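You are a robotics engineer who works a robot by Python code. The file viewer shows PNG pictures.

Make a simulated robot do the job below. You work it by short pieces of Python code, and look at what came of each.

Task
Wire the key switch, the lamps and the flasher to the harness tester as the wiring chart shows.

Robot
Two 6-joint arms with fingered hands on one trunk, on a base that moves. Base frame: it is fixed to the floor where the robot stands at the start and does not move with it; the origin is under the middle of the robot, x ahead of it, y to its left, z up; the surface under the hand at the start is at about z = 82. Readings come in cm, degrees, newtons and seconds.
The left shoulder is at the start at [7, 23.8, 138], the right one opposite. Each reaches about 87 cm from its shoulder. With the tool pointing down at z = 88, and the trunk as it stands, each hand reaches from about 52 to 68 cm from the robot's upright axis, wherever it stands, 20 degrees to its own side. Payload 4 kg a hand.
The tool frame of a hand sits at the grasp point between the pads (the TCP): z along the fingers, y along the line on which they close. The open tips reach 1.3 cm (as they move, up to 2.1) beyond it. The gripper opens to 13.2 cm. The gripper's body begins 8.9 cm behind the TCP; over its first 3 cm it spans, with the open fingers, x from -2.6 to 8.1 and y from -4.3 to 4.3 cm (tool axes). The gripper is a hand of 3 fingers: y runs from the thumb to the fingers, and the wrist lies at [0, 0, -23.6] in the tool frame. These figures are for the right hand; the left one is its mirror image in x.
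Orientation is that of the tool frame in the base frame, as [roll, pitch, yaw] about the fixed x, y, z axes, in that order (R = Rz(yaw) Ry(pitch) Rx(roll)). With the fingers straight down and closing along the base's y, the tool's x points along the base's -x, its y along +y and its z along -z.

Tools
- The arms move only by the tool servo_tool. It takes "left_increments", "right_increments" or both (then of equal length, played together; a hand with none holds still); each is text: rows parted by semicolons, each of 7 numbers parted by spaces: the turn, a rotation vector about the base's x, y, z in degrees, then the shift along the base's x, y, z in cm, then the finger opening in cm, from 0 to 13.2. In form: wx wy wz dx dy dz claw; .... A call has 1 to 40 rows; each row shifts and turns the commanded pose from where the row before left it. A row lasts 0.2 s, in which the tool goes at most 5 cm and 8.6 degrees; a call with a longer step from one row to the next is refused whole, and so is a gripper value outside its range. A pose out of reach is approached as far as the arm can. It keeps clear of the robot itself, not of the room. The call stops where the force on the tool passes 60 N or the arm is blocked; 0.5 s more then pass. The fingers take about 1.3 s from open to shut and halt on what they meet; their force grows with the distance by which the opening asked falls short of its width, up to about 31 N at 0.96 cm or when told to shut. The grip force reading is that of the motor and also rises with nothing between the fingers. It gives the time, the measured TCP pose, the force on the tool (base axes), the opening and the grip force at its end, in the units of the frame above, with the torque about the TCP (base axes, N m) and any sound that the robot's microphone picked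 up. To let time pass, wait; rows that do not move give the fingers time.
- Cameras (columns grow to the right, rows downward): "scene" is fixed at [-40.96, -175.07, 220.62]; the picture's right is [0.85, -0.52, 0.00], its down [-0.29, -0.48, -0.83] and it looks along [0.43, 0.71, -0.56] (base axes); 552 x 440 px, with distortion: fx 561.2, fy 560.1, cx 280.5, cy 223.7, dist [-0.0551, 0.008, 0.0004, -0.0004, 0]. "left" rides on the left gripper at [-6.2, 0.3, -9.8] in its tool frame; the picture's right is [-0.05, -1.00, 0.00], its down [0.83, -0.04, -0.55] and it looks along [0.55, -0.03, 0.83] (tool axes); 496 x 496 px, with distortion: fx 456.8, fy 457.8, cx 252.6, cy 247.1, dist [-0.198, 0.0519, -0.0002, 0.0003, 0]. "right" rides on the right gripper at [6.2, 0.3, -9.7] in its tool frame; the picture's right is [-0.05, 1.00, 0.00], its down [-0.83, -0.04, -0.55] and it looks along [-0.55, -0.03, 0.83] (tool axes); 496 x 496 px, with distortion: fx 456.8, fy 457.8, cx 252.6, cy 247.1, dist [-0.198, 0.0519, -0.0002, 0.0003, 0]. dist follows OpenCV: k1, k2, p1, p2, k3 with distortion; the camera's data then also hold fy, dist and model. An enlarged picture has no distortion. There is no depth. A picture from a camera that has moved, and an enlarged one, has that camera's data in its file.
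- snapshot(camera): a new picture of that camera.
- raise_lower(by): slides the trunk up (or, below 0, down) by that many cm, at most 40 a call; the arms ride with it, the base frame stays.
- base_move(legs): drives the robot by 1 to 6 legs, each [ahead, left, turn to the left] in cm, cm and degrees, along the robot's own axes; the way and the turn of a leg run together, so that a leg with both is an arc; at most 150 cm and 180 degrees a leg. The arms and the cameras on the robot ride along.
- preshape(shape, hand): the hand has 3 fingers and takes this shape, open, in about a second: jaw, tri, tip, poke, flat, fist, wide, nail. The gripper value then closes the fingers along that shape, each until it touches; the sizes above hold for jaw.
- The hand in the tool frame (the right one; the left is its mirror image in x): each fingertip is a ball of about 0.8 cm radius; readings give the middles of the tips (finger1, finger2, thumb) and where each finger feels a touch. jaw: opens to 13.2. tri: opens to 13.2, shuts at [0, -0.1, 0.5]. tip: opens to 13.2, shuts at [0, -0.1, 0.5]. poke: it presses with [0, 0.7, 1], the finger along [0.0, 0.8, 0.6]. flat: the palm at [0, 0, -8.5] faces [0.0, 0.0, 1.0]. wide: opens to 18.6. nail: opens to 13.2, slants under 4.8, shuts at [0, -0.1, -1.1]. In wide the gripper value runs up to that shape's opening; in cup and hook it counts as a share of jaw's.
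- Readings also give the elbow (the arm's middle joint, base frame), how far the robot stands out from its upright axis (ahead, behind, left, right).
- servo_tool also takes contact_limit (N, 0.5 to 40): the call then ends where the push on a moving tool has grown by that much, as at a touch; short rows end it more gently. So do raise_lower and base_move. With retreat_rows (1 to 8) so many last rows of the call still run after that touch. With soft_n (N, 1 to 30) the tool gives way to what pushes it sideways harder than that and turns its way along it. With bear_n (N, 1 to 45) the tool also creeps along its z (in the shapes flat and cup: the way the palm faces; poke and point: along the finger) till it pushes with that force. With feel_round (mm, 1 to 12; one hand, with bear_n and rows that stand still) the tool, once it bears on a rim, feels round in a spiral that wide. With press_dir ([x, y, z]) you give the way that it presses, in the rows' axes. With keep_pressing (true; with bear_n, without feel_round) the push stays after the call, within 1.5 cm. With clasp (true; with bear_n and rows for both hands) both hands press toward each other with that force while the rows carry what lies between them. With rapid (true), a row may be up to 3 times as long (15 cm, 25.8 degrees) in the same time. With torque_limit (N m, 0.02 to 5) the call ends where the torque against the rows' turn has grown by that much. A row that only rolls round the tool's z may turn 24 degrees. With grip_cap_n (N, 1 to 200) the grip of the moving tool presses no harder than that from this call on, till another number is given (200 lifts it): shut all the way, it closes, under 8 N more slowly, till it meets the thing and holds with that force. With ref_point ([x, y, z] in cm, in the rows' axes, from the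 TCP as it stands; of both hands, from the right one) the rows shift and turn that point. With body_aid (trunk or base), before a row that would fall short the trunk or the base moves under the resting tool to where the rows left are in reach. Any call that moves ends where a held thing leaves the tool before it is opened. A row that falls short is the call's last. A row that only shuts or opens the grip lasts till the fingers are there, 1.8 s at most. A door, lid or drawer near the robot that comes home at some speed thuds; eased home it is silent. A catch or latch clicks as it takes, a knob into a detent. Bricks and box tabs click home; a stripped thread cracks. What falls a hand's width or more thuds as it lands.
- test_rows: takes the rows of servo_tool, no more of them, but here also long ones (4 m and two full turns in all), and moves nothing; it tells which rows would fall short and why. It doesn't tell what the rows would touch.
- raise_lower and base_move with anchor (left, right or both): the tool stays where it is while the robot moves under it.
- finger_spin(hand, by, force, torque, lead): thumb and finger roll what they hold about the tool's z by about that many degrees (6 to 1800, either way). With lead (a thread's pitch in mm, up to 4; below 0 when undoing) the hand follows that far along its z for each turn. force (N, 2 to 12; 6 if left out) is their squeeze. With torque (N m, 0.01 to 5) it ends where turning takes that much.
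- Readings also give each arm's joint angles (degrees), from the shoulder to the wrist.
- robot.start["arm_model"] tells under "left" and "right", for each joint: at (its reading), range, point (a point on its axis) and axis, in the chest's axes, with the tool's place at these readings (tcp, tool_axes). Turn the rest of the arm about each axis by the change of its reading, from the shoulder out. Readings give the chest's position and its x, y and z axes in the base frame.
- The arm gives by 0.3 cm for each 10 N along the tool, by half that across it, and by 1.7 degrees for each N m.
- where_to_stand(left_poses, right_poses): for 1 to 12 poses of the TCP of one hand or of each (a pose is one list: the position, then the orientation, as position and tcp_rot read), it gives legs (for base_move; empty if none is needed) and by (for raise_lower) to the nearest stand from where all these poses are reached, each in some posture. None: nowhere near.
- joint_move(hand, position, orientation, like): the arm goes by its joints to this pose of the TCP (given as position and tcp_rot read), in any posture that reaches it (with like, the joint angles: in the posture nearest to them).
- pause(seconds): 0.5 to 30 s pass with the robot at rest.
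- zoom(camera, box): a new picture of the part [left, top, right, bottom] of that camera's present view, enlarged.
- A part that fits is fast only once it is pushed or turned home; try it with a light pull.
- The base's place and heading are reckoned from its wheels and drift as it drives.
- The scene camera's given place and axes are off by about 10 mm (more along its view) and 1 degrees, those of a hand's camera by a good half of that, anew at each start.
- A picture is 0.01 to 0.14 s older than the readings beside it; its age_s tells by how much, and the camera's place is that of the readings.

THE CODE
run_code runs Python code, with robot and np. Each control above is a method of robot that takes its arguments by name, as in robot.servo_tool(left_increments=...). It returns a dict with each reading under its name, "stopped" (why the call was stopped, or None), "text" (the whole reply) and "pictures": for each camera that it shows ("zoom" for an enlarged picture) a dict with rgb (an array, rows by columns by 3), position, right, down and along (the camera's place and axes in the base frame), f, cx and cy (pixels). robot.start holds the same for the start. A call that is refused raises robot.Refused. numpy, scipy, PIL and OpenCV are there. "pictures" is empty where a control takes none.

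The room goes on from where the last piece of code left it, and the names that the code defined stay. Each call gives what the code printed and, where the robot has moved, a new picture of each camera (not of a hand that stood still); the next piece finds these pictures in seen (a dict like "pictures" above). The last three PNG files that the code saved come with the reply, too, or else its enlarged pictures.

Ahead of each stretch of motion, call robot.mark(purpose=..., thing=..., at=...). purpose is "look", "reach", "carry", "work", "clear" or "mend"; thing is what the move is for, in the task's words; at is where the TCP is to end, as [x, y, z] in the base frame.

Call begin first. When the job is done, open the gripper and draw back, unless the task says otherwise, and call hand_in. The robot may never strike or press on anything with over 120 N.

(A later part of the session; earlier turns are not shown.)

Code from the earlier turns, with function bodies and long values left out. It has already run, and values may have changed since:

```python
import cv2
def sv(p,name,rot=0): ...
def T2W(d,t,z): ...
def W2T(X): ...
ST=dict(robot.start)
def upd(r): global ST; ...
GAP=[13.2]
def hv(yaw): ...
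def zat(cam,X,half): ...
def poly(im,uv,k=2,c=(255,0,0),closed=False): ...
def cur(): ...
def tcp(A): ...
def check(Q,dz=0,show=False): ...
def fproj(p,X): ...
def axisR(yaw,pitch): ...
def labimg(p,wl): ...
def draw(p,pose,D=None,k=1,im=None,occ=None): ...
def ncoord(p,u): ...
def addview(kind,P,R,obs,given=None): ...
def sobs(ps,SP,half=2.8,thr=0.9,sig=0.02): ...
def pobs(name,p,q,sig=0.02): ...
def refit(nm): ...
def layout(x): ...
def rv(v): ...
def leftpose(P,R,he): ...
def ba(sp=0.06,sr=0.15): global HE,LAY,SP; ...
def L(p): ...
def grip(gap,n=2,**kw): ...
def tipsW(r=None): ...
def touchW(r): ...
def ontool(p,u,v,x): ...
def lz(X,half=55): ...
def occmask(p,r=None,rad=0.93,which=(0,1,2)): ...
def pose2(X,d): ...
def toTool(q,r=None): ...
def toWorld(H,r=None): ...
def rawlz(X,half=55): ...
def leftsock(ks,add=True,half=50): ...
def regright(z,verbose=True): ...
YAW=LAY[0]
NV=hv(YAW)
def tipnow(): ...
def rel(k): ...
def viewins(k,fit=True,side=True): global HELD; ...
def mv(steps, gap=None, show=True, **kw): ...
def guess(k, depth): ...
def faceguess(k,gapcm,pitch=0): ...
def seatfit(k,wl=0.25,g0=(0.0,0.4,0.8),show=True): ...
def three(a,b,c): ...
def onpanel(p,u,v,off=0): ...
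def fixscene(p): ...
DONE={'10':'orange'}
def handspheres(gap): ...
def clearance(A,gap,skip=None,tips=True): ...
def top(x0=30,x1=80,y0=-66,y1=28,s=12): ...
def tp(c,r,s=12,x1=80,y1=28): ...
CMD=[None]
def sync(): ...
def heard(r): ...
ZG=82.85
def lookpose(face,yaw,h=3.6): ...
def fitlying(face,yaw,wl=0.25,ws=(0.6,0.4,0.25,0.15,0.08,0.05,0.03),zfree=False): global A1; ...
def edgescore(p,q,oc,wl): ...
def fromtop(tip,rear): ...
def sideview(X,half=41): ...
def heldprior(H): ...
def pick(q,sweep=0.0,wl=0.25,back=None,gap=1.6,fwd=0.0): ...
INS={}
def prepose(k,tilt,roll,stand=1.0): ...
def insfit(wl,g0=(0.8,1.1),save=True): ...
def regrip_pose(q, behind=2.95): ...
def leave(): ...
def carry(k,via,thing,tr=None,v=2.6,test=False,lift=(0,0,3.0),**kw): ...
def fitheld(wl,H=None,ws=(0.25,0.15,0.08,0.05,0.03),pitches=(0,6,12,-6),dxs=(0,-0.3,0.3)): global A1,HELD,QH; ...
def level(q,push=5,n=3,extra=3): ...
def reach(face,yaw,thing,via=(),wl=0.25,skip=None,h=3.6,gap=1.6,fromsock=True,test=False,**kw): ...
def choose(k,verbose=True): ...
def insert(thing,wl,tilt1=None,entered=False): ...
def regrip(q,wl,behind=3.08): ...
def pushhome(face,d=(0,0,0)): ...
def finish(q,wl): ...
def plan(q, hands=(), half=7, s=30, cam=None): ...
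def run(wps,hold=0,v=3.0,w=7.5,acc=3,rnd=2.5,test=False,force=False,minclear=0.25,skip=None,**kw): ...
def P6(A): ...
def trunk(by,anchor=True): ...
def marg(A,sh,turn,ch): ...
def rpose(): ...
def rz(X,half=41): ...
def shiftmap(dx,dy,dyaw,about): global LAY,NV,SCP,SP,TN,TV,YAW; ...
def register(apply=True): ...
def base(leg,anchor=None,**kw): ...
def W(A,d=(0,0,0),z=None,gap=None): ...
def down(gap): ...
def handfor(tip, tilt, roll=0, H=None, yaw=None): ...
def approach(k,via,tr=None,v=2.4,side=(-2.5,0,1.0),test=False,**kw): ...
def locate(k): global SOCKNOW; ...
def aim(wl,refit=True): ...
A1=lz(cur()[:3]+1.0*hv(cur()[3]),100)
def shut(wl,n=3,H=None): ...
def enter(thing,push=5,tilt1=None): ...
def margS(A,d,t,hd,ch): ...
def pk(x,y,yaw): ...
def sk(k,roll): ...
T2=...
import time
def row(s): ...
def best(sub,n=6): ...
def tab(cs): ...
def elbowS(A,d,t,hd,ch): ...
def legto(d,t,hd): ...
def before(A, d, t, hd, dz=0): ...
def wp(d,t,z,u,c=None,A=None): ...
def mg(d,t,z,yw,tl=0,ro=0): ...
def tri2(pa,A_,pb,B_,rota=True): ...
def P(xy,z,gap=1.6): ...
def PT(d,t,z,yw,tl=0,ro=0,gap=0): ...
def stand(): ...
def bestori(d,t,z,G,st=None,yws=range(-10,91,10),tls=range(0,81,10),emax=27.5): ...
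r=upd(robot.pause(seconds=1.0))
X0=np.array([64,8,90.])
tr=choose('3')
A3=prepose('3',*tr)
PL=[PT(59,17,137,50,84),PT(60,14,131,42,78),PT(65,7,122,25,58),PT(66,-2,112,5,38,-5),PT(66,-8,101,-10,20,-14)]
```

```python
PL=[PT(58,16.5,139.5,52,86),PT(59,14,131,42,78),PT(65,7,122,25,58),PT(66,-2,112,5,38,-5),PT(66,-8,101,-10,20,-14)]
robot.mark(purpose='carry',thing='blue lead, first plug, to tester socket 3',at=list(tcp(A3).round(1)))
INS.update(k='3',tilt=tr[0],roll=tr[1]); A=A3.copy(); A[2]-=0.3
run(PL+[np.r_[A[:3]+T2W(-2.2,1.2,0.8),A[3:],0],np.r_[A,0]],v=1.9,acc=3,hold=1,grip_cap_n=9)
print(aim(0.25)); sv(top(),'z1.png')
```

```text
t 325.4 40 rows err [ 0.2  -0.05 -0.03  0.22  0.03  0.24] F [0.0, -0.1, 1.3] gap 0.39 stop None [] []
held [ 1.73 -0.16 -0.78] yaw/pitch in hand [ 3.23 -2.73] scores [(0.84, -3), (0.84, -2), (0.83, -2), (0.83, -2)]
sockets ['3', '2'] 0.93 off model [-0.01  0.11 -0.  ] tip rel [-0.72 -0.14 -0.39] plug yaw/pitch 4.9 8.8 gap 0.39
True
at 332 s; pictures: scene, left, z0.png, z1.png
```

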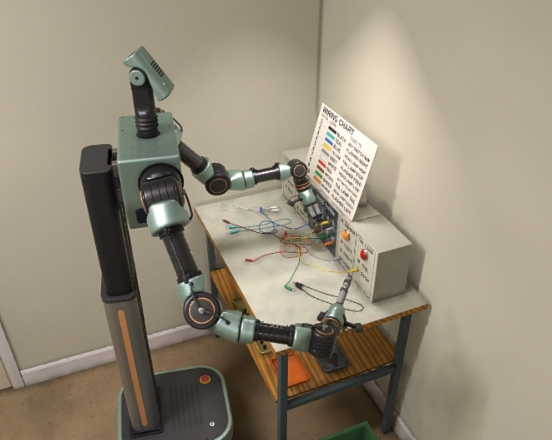

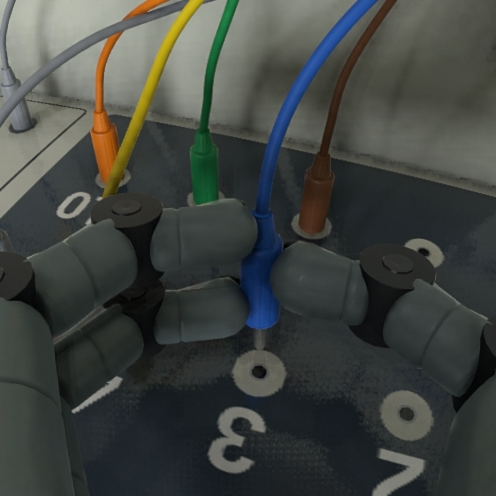

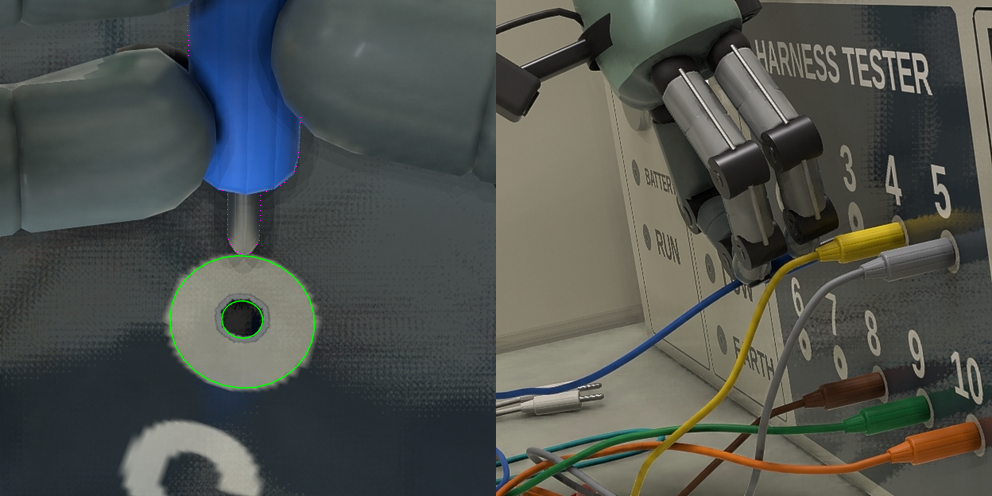

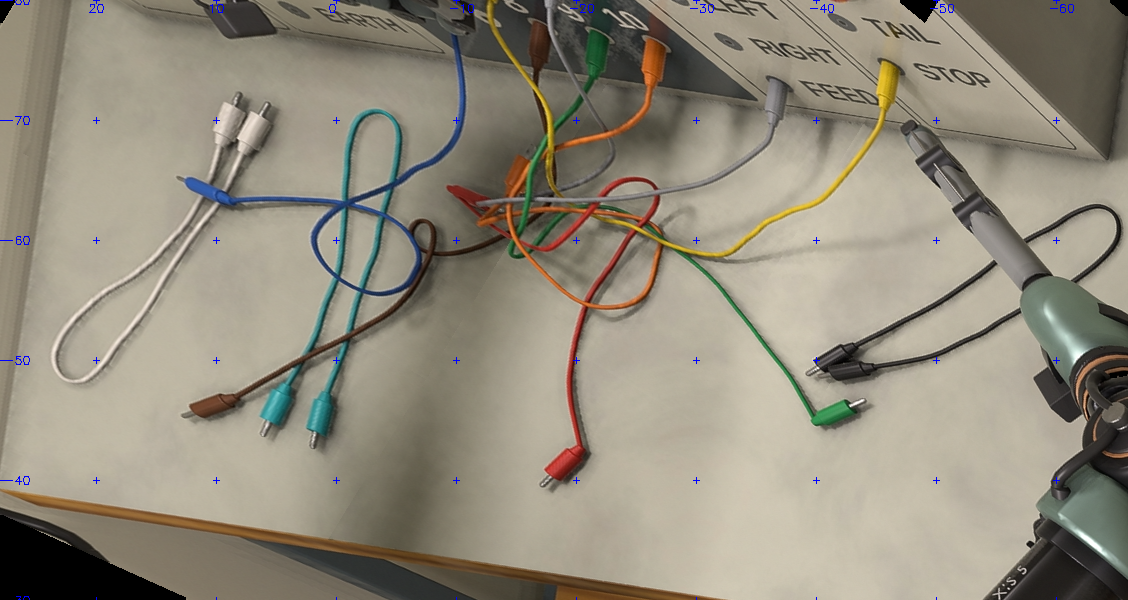

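```python
def more():
    r=mv([(0.25,0,0)]*3+[(0,0,0)],contact_limit=14); h=heard(r)
    if any('snap' in x for x in h): DONE[INS['k']]=INS['colour']; sv(top(),'z0.png'); return True
    return False
print(insert('blue plug into tester socket 3',0.25))
```

```text
mouth F [-1.5   0.58  1.  ] t 336.4 moved [0.18 0.27 0.53] ytr [-12.2   16.11 -18.01] F [-1.98 -0.3  -1.9 ] gap 0.32 gf 7.0 stop None []
face rel [-1.03  0.16  0.02] yaw/pitch -0.8 -0.2 score 0.81
t 337.4 moved [0.27 0.   0.  ] ytr [-12.17  16.   -18.02] F [-4.5  -0.99 -1.6 ] gap 0.32 gf 6.6 stop None []
face rel [-0.68  0.13 -0.01] yaw/pitch -0.6 1.5 score 0.74
face rel [-0.93  0.11 -0.06] yaw/pitch 0.6 0.7 score 0.94
todo [-0.08 -0.07 -0.11]
thumb rel [-3.83  1.33 -0.34] -> [-2.94  1.   -0.28] F [-17.54   1.57   1.3 ] ['heard: snap']
True
at 342 s; pictures: scene, left, z0.png
```

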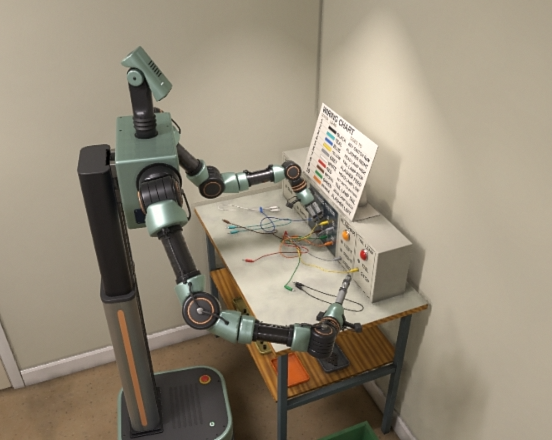

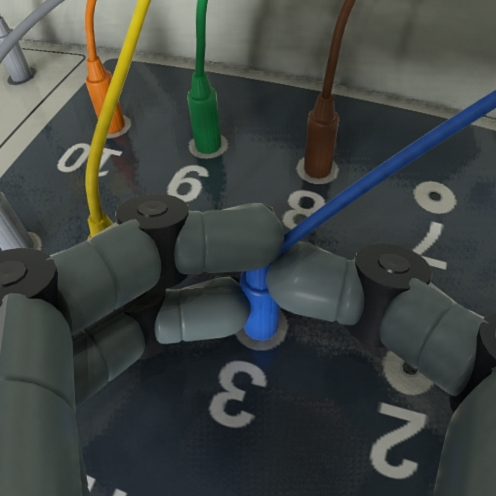

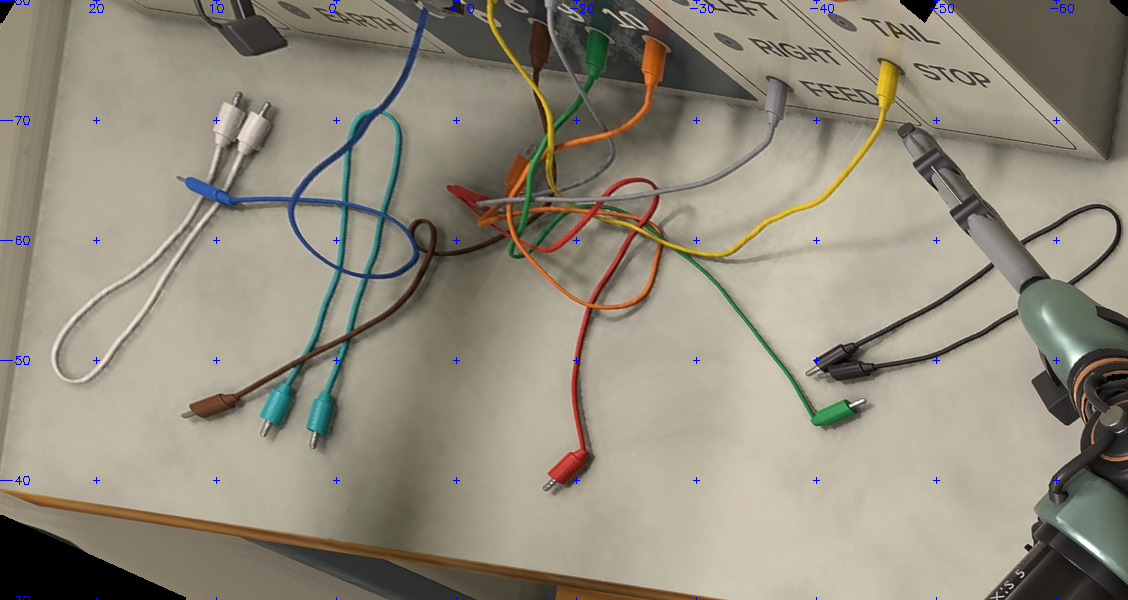

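```python
X0=np.array([60,-20,84.]); a=rz(X0,60); sv(np.rot90(a['rgb'],-1),'z0.png'); b=zat('scene',X0,22); sv(cv2.resize(b['rgb'],None,fx=1.7,fy=1.7,interpolation=cv2.INTER_CUBIC),'z1.png')
sv(top(46,76,-36,-4,32),'z2.png')
```

```text
at 342 s; pictures: z0.png, z1.png, z2.png
```

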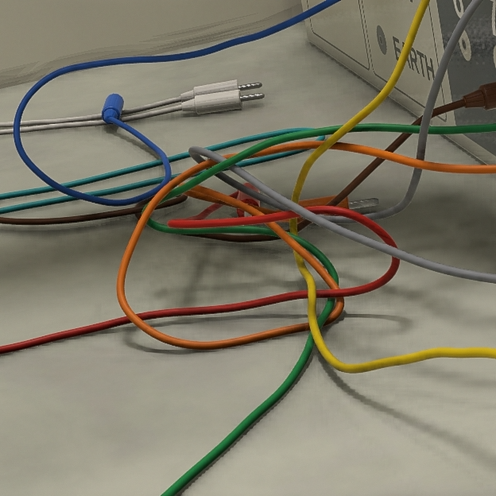

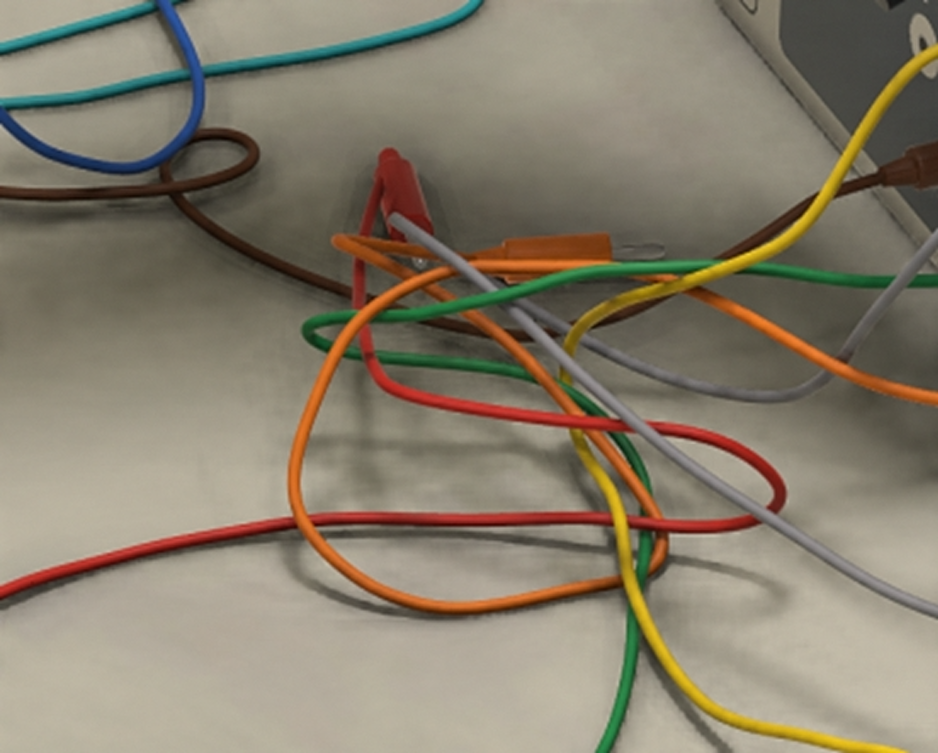

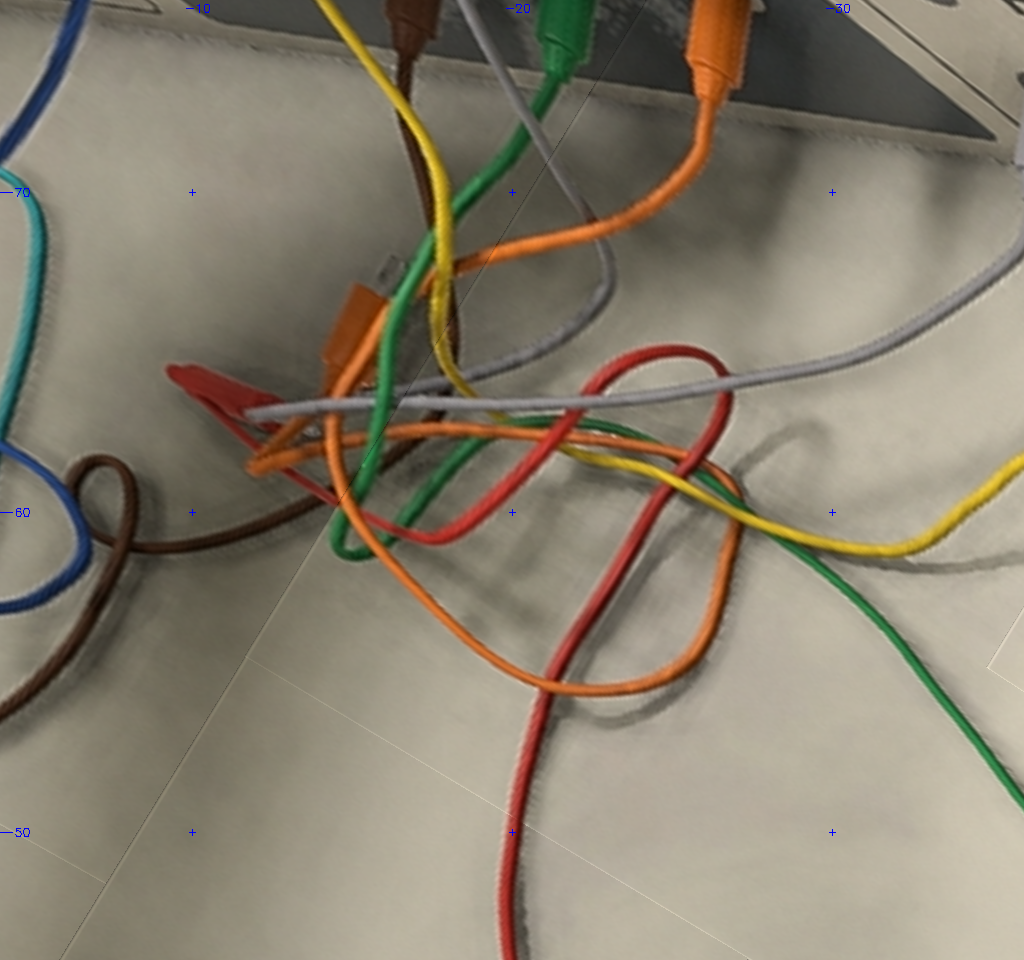

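```python
fr,yr=fromtop((546,487),(586,455)); fg,yg=fromtop((866,402),(813,421)); print(fr,yr,fg,yg)
T2['red']=pk(*(fr[:2]-1.75*hv(yr)[:2]),yr); T2['green']=pk(*(fg[:2]-1.75*hv(yg)[:2]),yg); T2['7']=sk('7',-22); T2['2']=sk('2',-18)
T2['blue1']=pk(64.2,10.3,68); T2['orange2']=pk(65,-15,-30); T2['black']=pk(49.8,-41.5,120)+pk(49,-43,90)
keys=list(T2); RES=[]; t0=time.time()
for hd in (-42,-36.6,-32,-27,-22):
    rel_=np.radians(abs(hd-YAW)); ext=23.5*(np.cos(rel_)+np.sin(rel_))
    for d in (-4,-2,0,2,4):
        if d+ext>32.3 or d+ext<27: continue
        for t in (-31,-28,-25,-22,-19,-16):
            for ch in (132,135,138,141):
                RES.append(((d,t,hd,ch),row((d,t,hd,ch))))
best(['red','7','green','EARTH'],8); best(['red','7','green','EARTH','white1','white2','blue1','LOW','HIGH'],8)
tab([stand()])
```

```text
[ 40.14 -18.41  82.54] 128.65980825409014 [ 46.04 -42.87  82.54] -70.27772223555294
['red', '7', 'green', 'EARTH']
   (-2, -25, -42, 138) 13.8 fails ['brown1', 'brown2', 'teal1', 'teal2', 'white1', 'white2', 'RUN', 'BATTERY', 'TAIL']
   (-4, -22, -42, 138) 12.5 fails ['brown1', 'brown2', 'teal1', 'teal2', 'white1', 'white2', 'RUN', 'BATTERY', 'TAIL']
   (-4, -22, -42, 135) 11.3 fails ['brown1', 'brown2', 'teal1', 'teal2', 'white1', 'white2', 'RUN', 'TAIL']
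   (-2, -22, -42, 141) 10.6 fails ['brown1', 'brown2', 'teal1', 'teal2', 'white1', 'white2', 'RUN', 'BATTERY', 'TAIL']
   (-2, -22, -42, 138) 10.0 fails ['brown1', 'brown2', 'teal1', 'teal2', 'white1', 'white2', 'RUN', 'TAIL']
   (-4, -25, -42, 135) 9.7 fails ['brown1', 'brown2', 'teal1', 'teal2', 'white1', 'white2', 'RUN', 'BATTERY', 'TAIL']
   (-2, -22, -42, 135) 9.3 fails ['brown1', 'brown2', 'teal1', 'teal2', 'white1', 'TAIL']
   (-2, -28, -36.6, 135) 9.3 fails ['brown1', 'brown2', 'teal1', 'teal2', 'white1', 'white2', 'RUN', 'BATTERY', 'TAIL']
['red', '7', 'green', 'EARTH', 'white1', 'white2', 'blue1', 'LOW', 'HIGH']
   (-2, -19, -42, 135) 2.1 fails ['brown1', 'brown2', 'teal1', 'teal2', 'TAIL']
   (-2, -16, -42, 135) 0.6 fails ['brown1', 'brown2', 'teal1', 'teal2', 'TAIL']
   (-4, -16, -42, 132) 0.5 fails ['brown1', 'brown2', 'teal1', 'teal2', 'TAIL']
   (0, -25, -36.6, 132) -0.2 fails ['green', 'brown1', 'brown2', 'teal1', 'teal2', 'TAIL']
   (-2, -16, -42, 132) -2.1 fails ['green', 'brown1', 'brown2', 'teal1', 'teal2', 'red', 'blue1', 'BATTERY', 'TAIL']
   (0, -22, -36.6, 135) -3.9 fails ['green', 'brown1', 'brown2', 'teal1', 'teal2', 'white1', 'TAIL']
   (0, -22, -36.6, 132) -5.2 fails ['green', 'black', 'brown1', 'brown2', 'teal1', 'teal2', 'TAIL']
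   (-2, -19, -42, 132) -5.4 fails ['brown1', 'brown2', 'teal1', 'teal2', 'blue1', 'BATTERY', 'TAIL']
                         green  black brown1 brown2  teal1  teal2 white1 white2    red  blue1 orange  EARTH    LOW   HIGH    RUN BATTER      1      3      6      8  RIGHT   LEFT   TAIL      7      2
(np.float64(3.9026960544351725), np.float64(-24.117260696577798), -18.7, 140.86)   -28    -23     15     11     26     30    -99    -99     -2     10      9      8     25     35    -99      2     34     29     16     19    -99    -99    -99     19     34
at 342 s; pictures: none, as the robot has not moved
```

```python
S3=(-2,-23,-42,138.5); tab([S3,(-2,-23,-42,141)])
def okpt(d,t,z,st,m0=8):
    out=[]
    for yw in range(-100,121,20):
        for tl in (30,50,70,85):
            A=PT(d,t,z,yw,tl); m=margS(A,*st)
            if m>m0 and elbowS(A,*st)[1][1]<27: out.append((round(m),yw,tl))
    return max(out) if out else None
for z in (125,140):
    print('z',z)
    for d in (30,38,46,54,62):
        print(' d',d,[okpt(d,t,z,(-2,-23,-42,141)) for t in (26,16,4,-8,-20,-32,-44)])
```

```text
green  black brown1 brown2  teal1  teal2 white1 white2    red  blue1 orange  EARTH    LOW   HIGH    RUN BATTER      1      3      6      8  RIGHT   LEFT   TAIL      7      2
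(-2, -23, -42, 138.5)       12     15    -99    -99    -99    -99    -99    -99     18     12     28     22     21     14    -99      5     22     34     30     36     31     33    -99     34     28
(-2, -23, -42, 141)         12     15    -99    -99    -99    -99    -99    -99     21     -1     23     11     24     18    -99    -99     25     36     22     29     24     31    -99     27     31
z 125
 d 30 [None, None, None, None, None, None, None]
 d 38 [None, None, None, None, None, None, (10, -100, 85)]
 d 46 [None, None, None, None, None, (12, -100, 50), (23, -100, 85)]
 d 54 [None, None, None, (11, 60, 85), None, (28, -100, 50), (36, -100, 70)]
 d 62 [None, None, None, (26, 40, 85), (17, -60, 30), (31, -80, 50), (39, -80, 85)]
z 140
 d 30 [None, None, None, None, None, None, None]
 d 38 [None, None, None, None, None, None, None]
 d 46 [None, None, None, None, None, (11, -100, 50), (19, -100, 70)]
 d 54 [None, None, None, (9, 60, 85), None, (18, -100, 70), (33, -100, 85)]
 d 62 [None, None, None, (21, 40, 85), (15, -100, 50), (31, -100, 70), (43, -100, 85)]
at 342 s; pictures: none, as the robot has not moved
```

```python
def okpt2(d,t,z,st,G,m0=7):
    out=[]; u=T2W(d,t,z)-T2W(*G); dist=np.linalg.norm(u); u/=dist
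    for yw in range(60,201,15):
        for tl in (0,15,30,45,60,75):
            A=PT(d,t,z,yw,tl); m=margS(A,*st)
            if m>m0 and elbowS(A,*st)[1][1]<27:
                ang=np.degrees(np.arccos(axisR(yw,tl)[:,0]@u)); out.append((round(ang),round(m),yw,tl,round(dist)))
    return min(out) if out else None
G=(56,-15,89)
for st in (stand(),(-12,-24,-19,141),(-22,-26,-19,141)):
  print(st)
  for z in (100,112):
    for d in (10,18,26,34):
        print(' z',z,'d',d,[okpt2(d,t,z,st,G) for t in (27,20,10,0)])
```

```text
(np.float64(3.9026960544351725), np.float64(-24.117260696577798), -18.7, 140.86)
 z 100 d 10 [None, None, None, (56, 13, 195, 60, 50)]
 z 100 d 18 [None, (66, 10, 90, 75, 53), None, (48, 13, 195, 45, 42)]
 z 100 d 26 [(57, 9, 75, 60, 53), (58, 12, 75, 60, 47), None, (47, 11, 195, 30, 35)]
 z 100 d 34 [(53, 10, 75, 60, 49), (53, 12, 75, 60, 43), (4, 11, 120, 15, 35), None]
 z 112 d 10 [None, None, None, None]
 z 112 d 18 [None, None, None, None]
 z 112 d 26 [None, None, None, None]
 z 112 d 34 [None, None, None, None]
(-12, -24, -19, 141)
 z 100 d 10 [(64, 8, 75, 60, 63), (66, 12, 75, 60, 59), None, (42, 12, 195, 30, 50)]
 z 100 d 18 [(61, 10, 75, 60, 58), (62, 12, 75, 60, 53), (17, 11, 120, 15, 47), None]
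 z 100 d 26 [(18, 8, 120, 30, 53), (46, 15, 75, 30, 47), (47, 9, 180, 15, 41), None]
 z 100 d 34 [(4, 14, 105, 15, 49), (8, 10, 105, 15, 43), (18, 15, 120, 0, 35), None]
 z 112 d 10 [None, None, None, None]
 z 112 d 18 [None, None, None, None]
 z 112 d 26 [None, (54, 7, 75, 75, 52), None, None]
 z 112 d 34 [(52, 7, 75, 75, 53), (50, 11, 75, 75, 47), (35, 9, 120, 0, 40), None]
(-22, -26, -19, 141)
 z 100 d 10 [(64, 12, 75, 60, 63), (61, 8, 75, 45, 59), (22, 9, 120, 15, 53), (41, 7, 195, 15, 50)]
 z 100 d 18 [(26, 11, 105, 30, 58), (40, 8, 90, 30, 53), (41, 9, 180, 15, 47), None]
 z 100 d 26 [(4, 15, 120, 15, 53), (2, 7, 120, 15, 47), (16, 15, 135, 0, 41), (77, 10, 60, 30, 35)]
 z 100 d 34 [(4, 16, 105, 15, 49), (6, 8, 120, 15, 43), (18, 10, 120, 0, 35), (55, 10, 75, 45, 29)]
 z 112 d 10 [None, None, None, None]
 z 112 d 18 [None, (61, 13, 60, 75, 57), (54, 8, 75, 60, 51), None]
 z 112 d 26 [(53, 9, 60, 60, 57), (53, 8, 60, 60, 52), (31, 8, 135, 0, 45), None]
 z 112 d 34 [(26, 8, 105, 0, 53), (40, 9, 75, 60, 47), (40, 9, 75, 60, 40), None]
at 342 s; pictures: none, as the robot has not moved
```

```python
p=fixscene(robot.snapshot(camera='scene')['pictures']['scene']); im=p['rgb'].copy()
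poly(im,fproj(p,np.array([T2W(d,t,0) for d,t in ((-75,10),(-75,-58),(0,-58),(0,10),(-75,10))])),1,(255,0,0)); sv(im,'z0.png')
sv(top(),'z1.png')
Q=reach(fr,yr,'red',via=[(58,-9,98,0.35)],test=True)
A=np.r_[fr[:2]-1.75*hv(yr)[:2],ZG,yr,0,0]; print(elbowS(A,*stand()))
Q=reach(fr,yr,'red',via=[(58,-9,98,0.35)],test=True,h=0.0)
```

```text
rows 26 margin (9.5, (22, array([  -5.,  -14.,  104.,  -14., -100.,   49.]))) {'panel': 0.69, 'lamp': 11.02, 'plug': 1.01} left hand would fall short: row 17, 18, 19, 20, 21, 22, 23, 24 (row 17: the arm would meet the robot's body; short by 0.9 cm and 5.0 degrees; the last pose is in reach with the trunk moved by 5.0 cm; with body_aid the robot looks for a place from which the rows are in reach)
(array([ -6.27, -11.37,  94.27, -11.23, -88.07,  56.52]), array([ 12.83,  -7.76, 109.33]))
rows 26 margin (10.9, (22, array([ -5., -12.,  99., -13., -94.,  51.]))) {'panel': 0.69, 'lamp': 11.02, 'plug': 1.01} left hand would fall short: row 18, 19, 20, 21, 22, 23, 24 (row 18: the arm would meet the robot's body; short by 1.0 cm and 5.0 degrees; the last pose is in reach with the trunk moved by 5.0 cm; with body_aid the robot looks for a place from which the rows are in reach)
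at 342 s; pictures: scene, z0.png, z1.png
```

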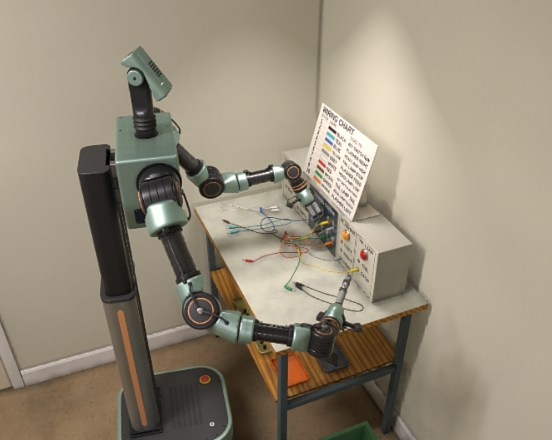

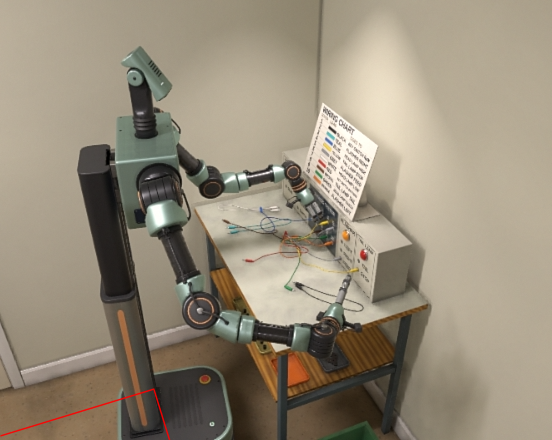

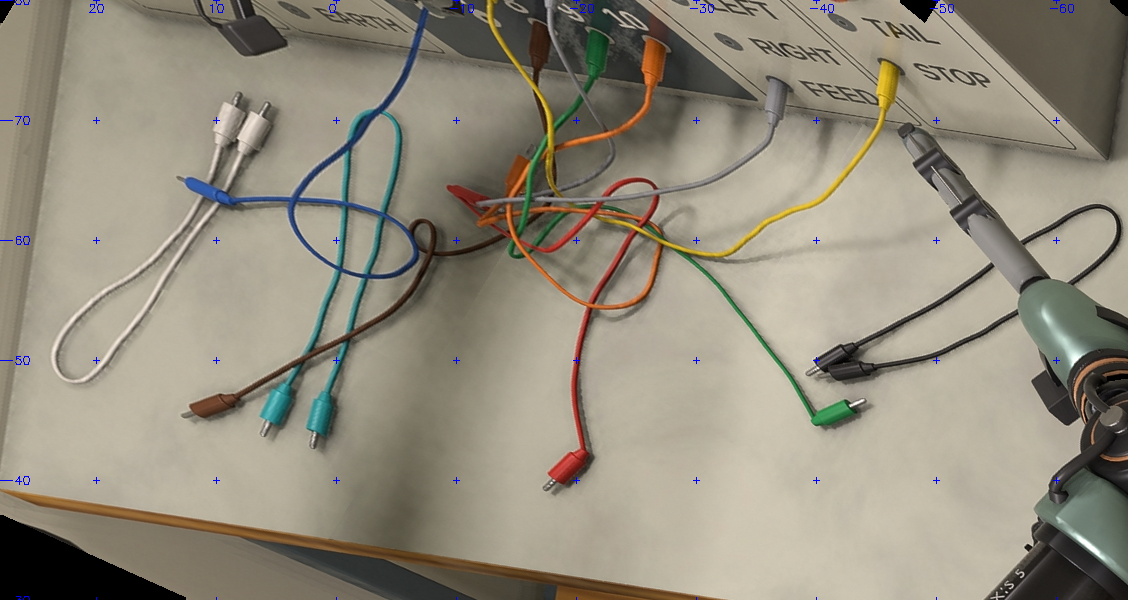

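```python
def goto(face,yaw,S,thing,via=(),zb=92,off=(0,0),dz=0,wl=0.25,fromsock=True,test=False,gap=1.6):
    LP=lookpose(face,yaw); LP[6]=gap; Bf=W(LP,(off[0],off[1],0),z=zb); B=before(Bf,*S[:3],dz)
    w=leave() if fromsock else []; c=w[-1] if w else np.r_[CMD[0],GAP[0]]
    for p in via: w.append(np.r_[T2W(*p[:3]),c[3:6]+(B[3:6]-c[3:6])*p[3],gap])
    w.append(B)
    if test: print('B',W2T(B[:3]),B[3],legto(*S[:3])); return run(w,skip=INS.get('k'),test=True)
    robot.mark(purpose='reach',thing=thing,at=list(tcp(np.r_[LP[:2],ZG,LP[3:6]]).round(1)))
    run(w,skip=INS.get('k'))
    sv_=sideview(SP[INS['k']]-2*NV)
    if dz: trunk(dz,anchor=False)
    base(legto(*S[:3])); f0=W2T(face-SP['8']); y0=yaw-YAW; register(); face=SP['8']+T2W(*f0); yaw=y0+YAW
    LP=lookpose(face,yaw); LP[6]=gap; run([LP],hold=1)
    q=fitlying(face,yaw,wl); sv(np.hstack([draw(A1,q,occ=occmask(A1)),sv_]),'z0.png'); return q
fr,yr=fromtop((546,489),(586,456)); S3=(-2,-23,-42)
Q=goto(fr,yr,S3,'red',via=[(58,-7,98,0.35)],test=True)
if check(Q[1:])[0]>3:
    INS['colour']='red'; q=goto(fr,yr,S3,'red lead, front plug',via=[(58,-7,98,0.35)])
```

```text
B [42.42  2.66 92.  ] 152.8226312711711 [-5.9, -1.1, -23.3]
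rows 28 margin (5.4, (19, array([   1.,    9.,  108.,    3., -110.,   35.]))) {'panel': 0.7, 'lamp': 11.01, 'plug': 1.01} every row is in reach
t 347.7 28 rows err [-0.11 -0.01  0.06 -0.12  0.7  -0.1 ] F [0.4, -0.2, 0.8] gap 1.51 stop None [] []
base [-5.56, -22.68, -42.2] None [ 41.32 -20.34  92.05 129.2    0.5   -0.2 ] [-1.0, 0.2, 0.6]
register ['TAIL', 'LEFT', 'RIGHT', '1', '2', '7', 'EARTH', 'HIGH', 'LOW', 'BATTERY', 'RUN'] shift d,t [-0.04 -0.25] yaw -0.15 cam [ 0.    0.01 -0.05 -0.16  0.06  0.01]
t 351.4 6 rows err [ 0.12  0.02  0.15 -0.08  0.3   0.1 ] F [0.6, 0.2, 0.0] gap 1.51 stop None [] []
lying [ 40.12 -18.5   82.54 133.83   0.  ] score 0.91 free fit [ 40.23 -18.62  82.8  133.86  -0.11] 0.96
at 351 s; pictures: scene, right, left, z0.png
```

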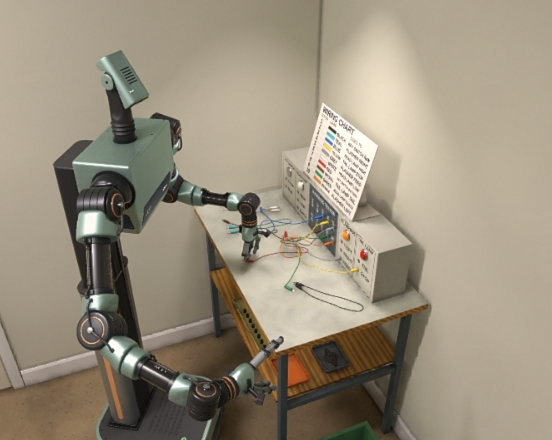

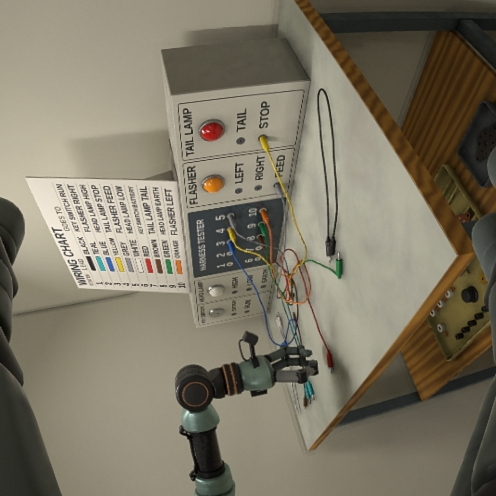

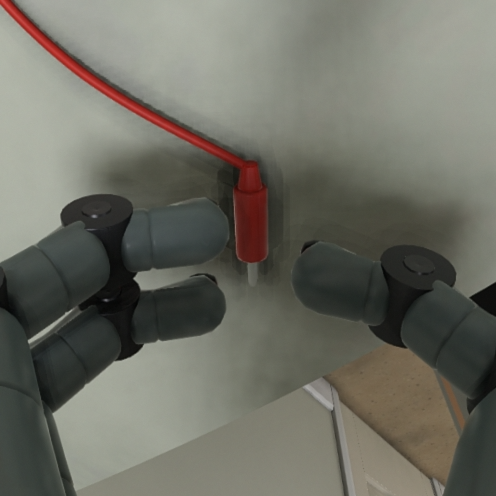

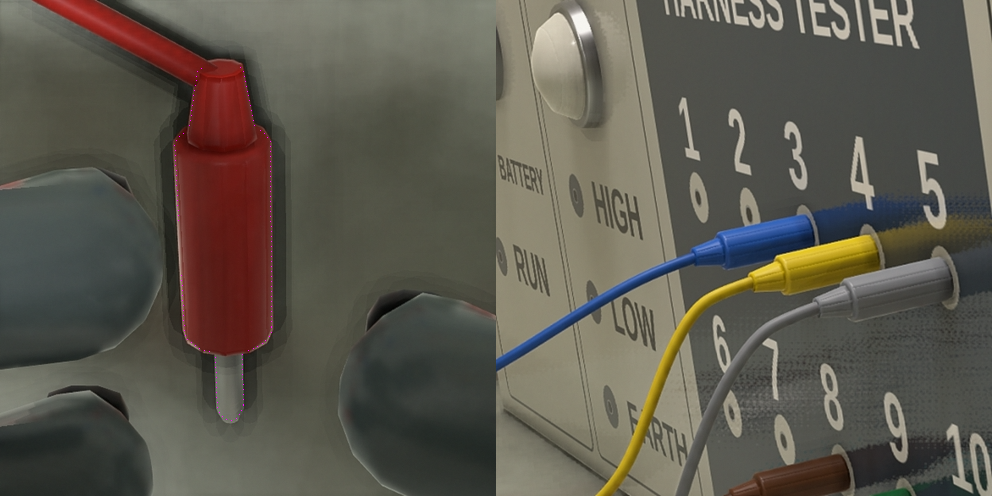

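```python
print(pick(q,0,0.25)); st=stand(); print(st)
for z in (94,100,106):
    for d in (20,26,32,38):
        print('z',z,'d',d,end=' ')
        for t in (-4,-10,-16,-22):
            o=[(round(margS(PT(d,t,z,yw,tl),*st)),yw,tl) for yw in (140,160) for tl in (-10,0,10,20)]
            print(max(o),end=' ')
        print()
```

```text
t 353.2 7 rows err [ 0.15  0.06 -0.02  0.07 -0.4  -0.2 ] F [0.4, -0.3, -0.7] gap 1.51 stop None [] []
down: tips z [82.75 82.82 82.82] touch [[-1.12, 1.63, -0.3], None, [0.02, -1.74, -0.29]] F [0.1, 0.4, 2.0]
shut: gap 0.65 gf 4.3 [[-1.15, 0.92, -1.04], [1.22, 1.15, -1.08], [0.02, -1.36, -1.19]]
held [ 1.8  -0.05 -1.09] yaw/pitch in hand [0.24 0.48] scores [(1.0, 0), (1.0, 1), (1.0, 1), (0.75, -3)]
True
(np.float64(-2.0253573223046963), np.float64(-23.265967156277572), -42.2, 141.05)
z 94 d 20 (6, 160, 20) (6, 160, 20) (-1, 160, 20) (-28, 160, 20) 
z 94 d 26 (12, 160, 20) (6, 160, 20) (4, 160, 10) (-7, 160, 20) 
z 94 d 32 (16, 160, 20) (13, 160, 10) (10, 160, 0) (-1, 160, 10) 
z 94 d 38 (20, 160, 20) (15, 160, 10) (13, 160, -10) (16, 140, -10) 
z 100 d 20 (-6, 140, 20) (-4, 160, 20) (-12, 160, 20) (-50, 160, 20) 
z 100 d 26 (0, 140, 20) (3, 160, 20) (-8, 160, 0) (-18, 160, 20) 
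z 100 d 32 (-2, 140, 20) (6, 160, 20) (-1, 160, 0) (-11, 140, 0) 
z 100 d 38 (9, 140, 20) (13, 160, 10) (4, 160, -10) (6, 140, -10) 
z 106 d 20 (-99, 160, 20) (-13, 160, 20) (-22, 160, 20) (-99, 160, 10) 
z 106 d 26 (-99, 160, 20) (-5, 160, 20) (-20, 140, 10) (-28, 160, 20) 
z 106 d 32 (-99, 160, 20) (4, 160, 20) (-11, 160, -10) (-23, 160, 0) 
z 106 d 38 (-99, 160, 20) (7, 160, 20) (-4, 160, -10) (-6, 160, -10)
at 355 s; pictures: scene, left, z0.png
```

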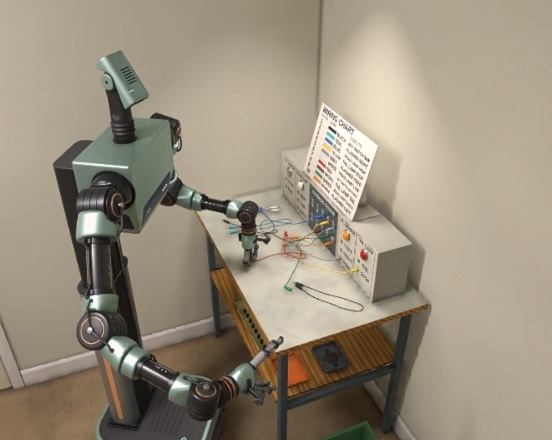

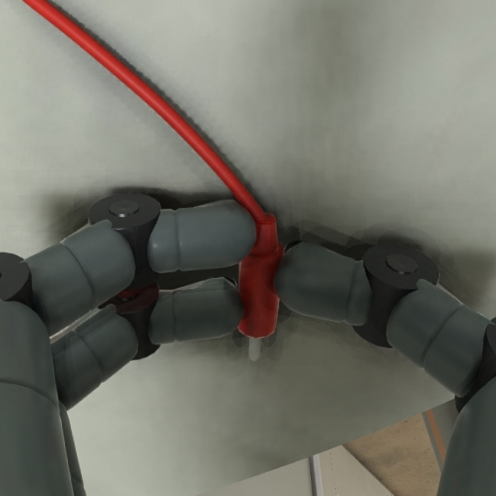

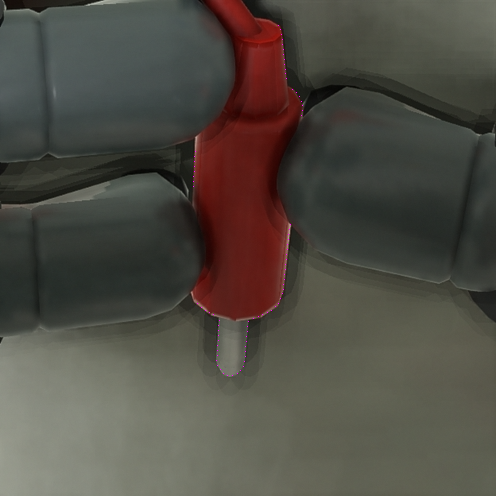

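```python
c=CMD[0].copy()
PW=[np.r_[c[:3]+[0,0,3],c[3:],0],PT(37,-9,91,148,10),PT(24,-5,94,160,20)]
Q=run(PW,v=2.2,acc=3,test=True)
robot.mark(purpose='carry',thing='red lead, drawn out of the tangle on its way to tester socket 7',at=list(tcp(PT(-2,-7,94,160,20)).round(1)))
run(PW,v=2.2,acc=3,grip_cap_n=9,hold=2); print(ST['left_mean force'])
sv(top(),'z0.png'); sv(sideview(np.array([56,-22,85.]),60),'z1.png')
```

```text
rows 16 margin (8.9, (15, array([-49.,  46., 135.,  45., -90., 142.]))) {'panel': 24.37, 'lamp': 26.88, 'plug': 9.0} every row is in reach
t 359.6 18 rows err [ 0.07  0.04 -0.01  0.14  0.5   0.09] F [0.0, 0.2, 0.2] gap 0.52 stop None [] []
[0.34, -0.36, 0.07]
at 360 s; pictures: scene, left, z0.png, z1.png
```

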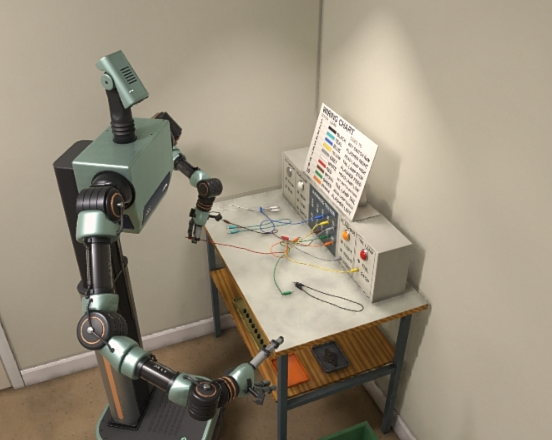

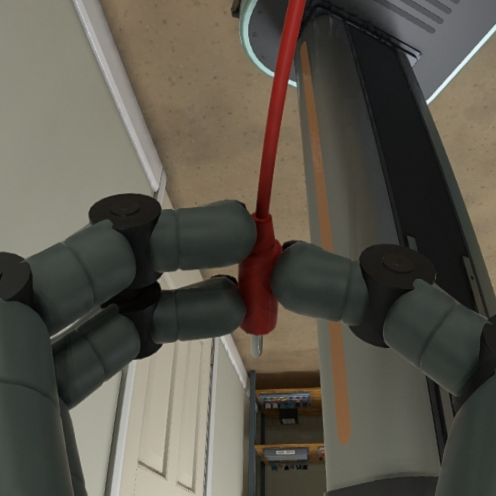

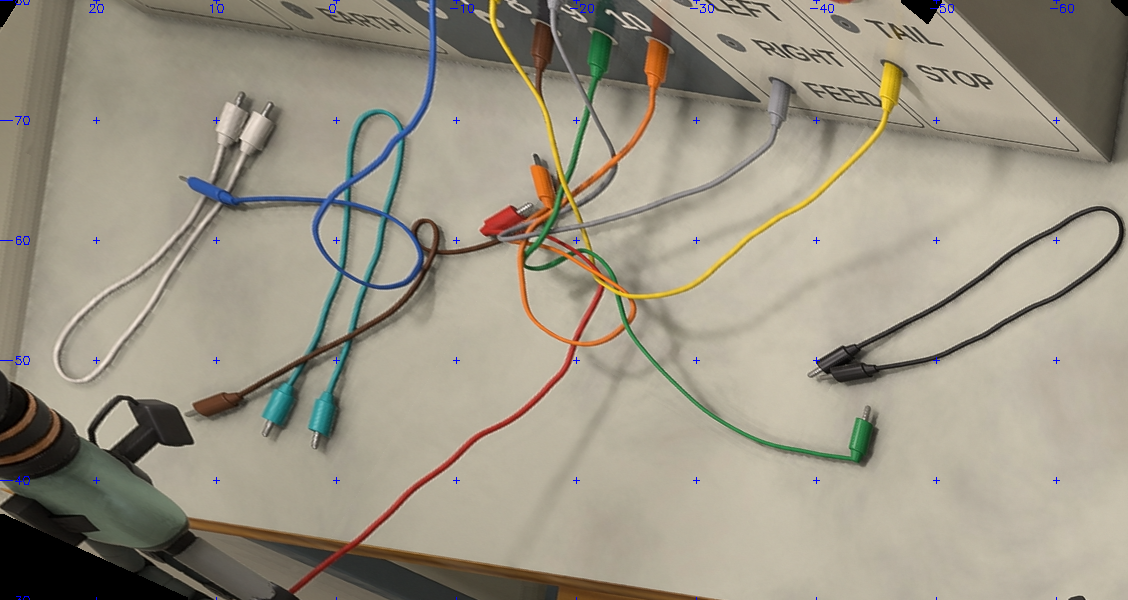

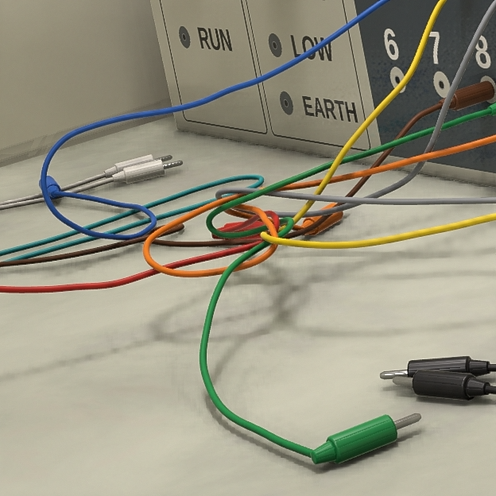

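```python
st=stand(); base(legto(st[0]-15,st[1]-2,st[2]),contact_limit=4)
print(W2T(cur()[:3])); sv(top(),'z0.png'); X0=np.array([53,-24,86.]); sv(sideview(X0,50),'z1.png'); sv(zat('scene',X0,20)['rgb'],'z2.png')
```

```text
base [-20.3, -22.38, -41.9] None [  7.92  -8.32  93.87 160.23  20.4    0.09] [0.5, -0.7, -0.4]
[ 9.1  -7.01 93.87]
at 366 s; pictures: scene, right, left, z0.png, z1.png, z2.png
```

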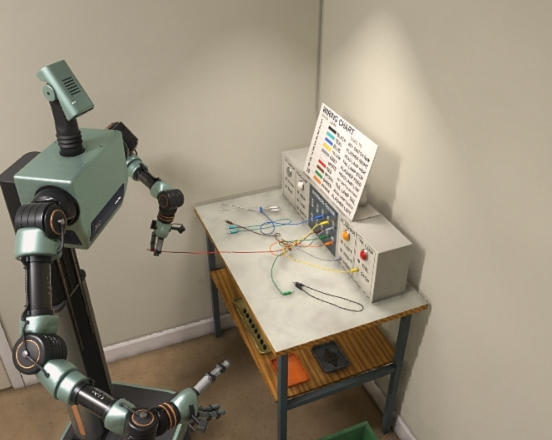

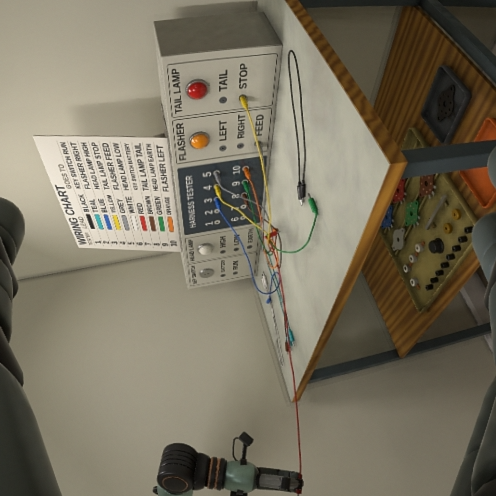

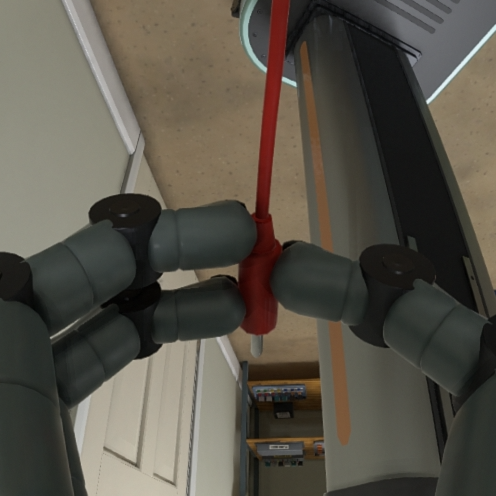

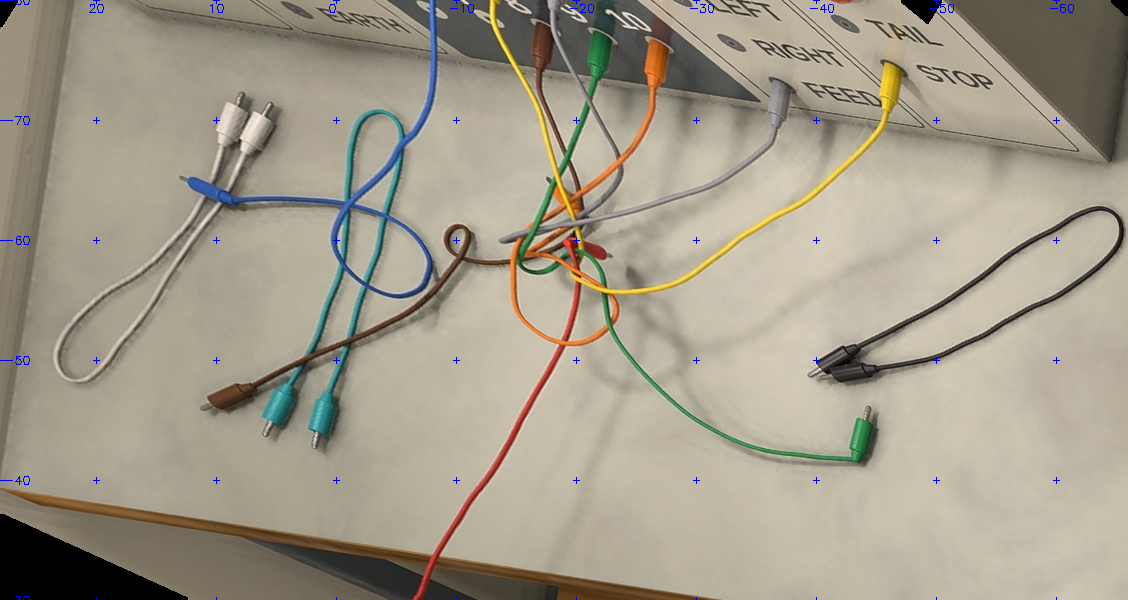

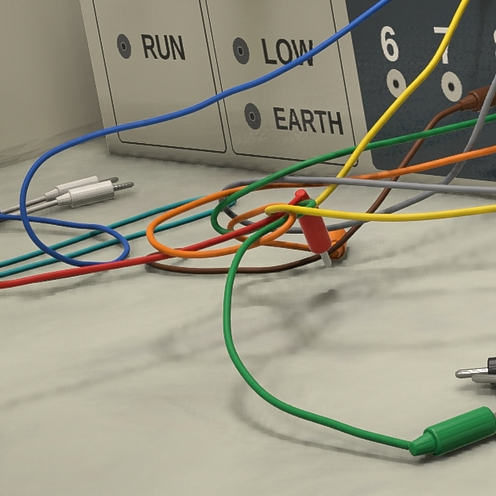

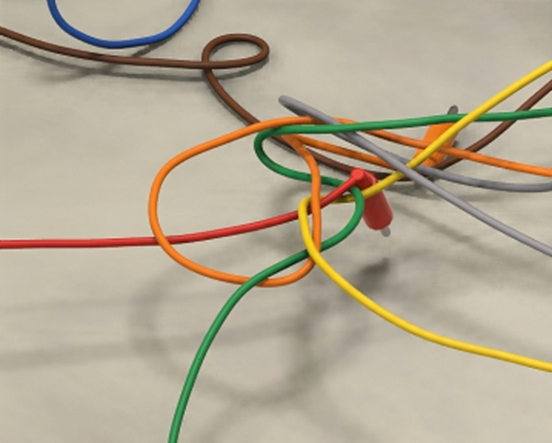

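```python
st=stand(); base(legto(st[0]-8,st[1]-2,st[2]),contact_limit=4)
print(W2T(cur()[:3])); sv(top(),'z0.png'); X0=np.array([50,-24,86.]); sv(sideview(X0,50),'z1.png'); sv(zat('scene',X0,20)['rgb'],'z2.png')
```

```text
base [-28.35, -23.52, -42.2] None [ -0.09  -9.17  93.97 160.24  20.5    0.09] [0.1, 0.3, 0.6]
[ 1.32 -9.08 93.97]
at 371 s; pictures: scene, right, left, z0.png, z1.png, z2.png
```

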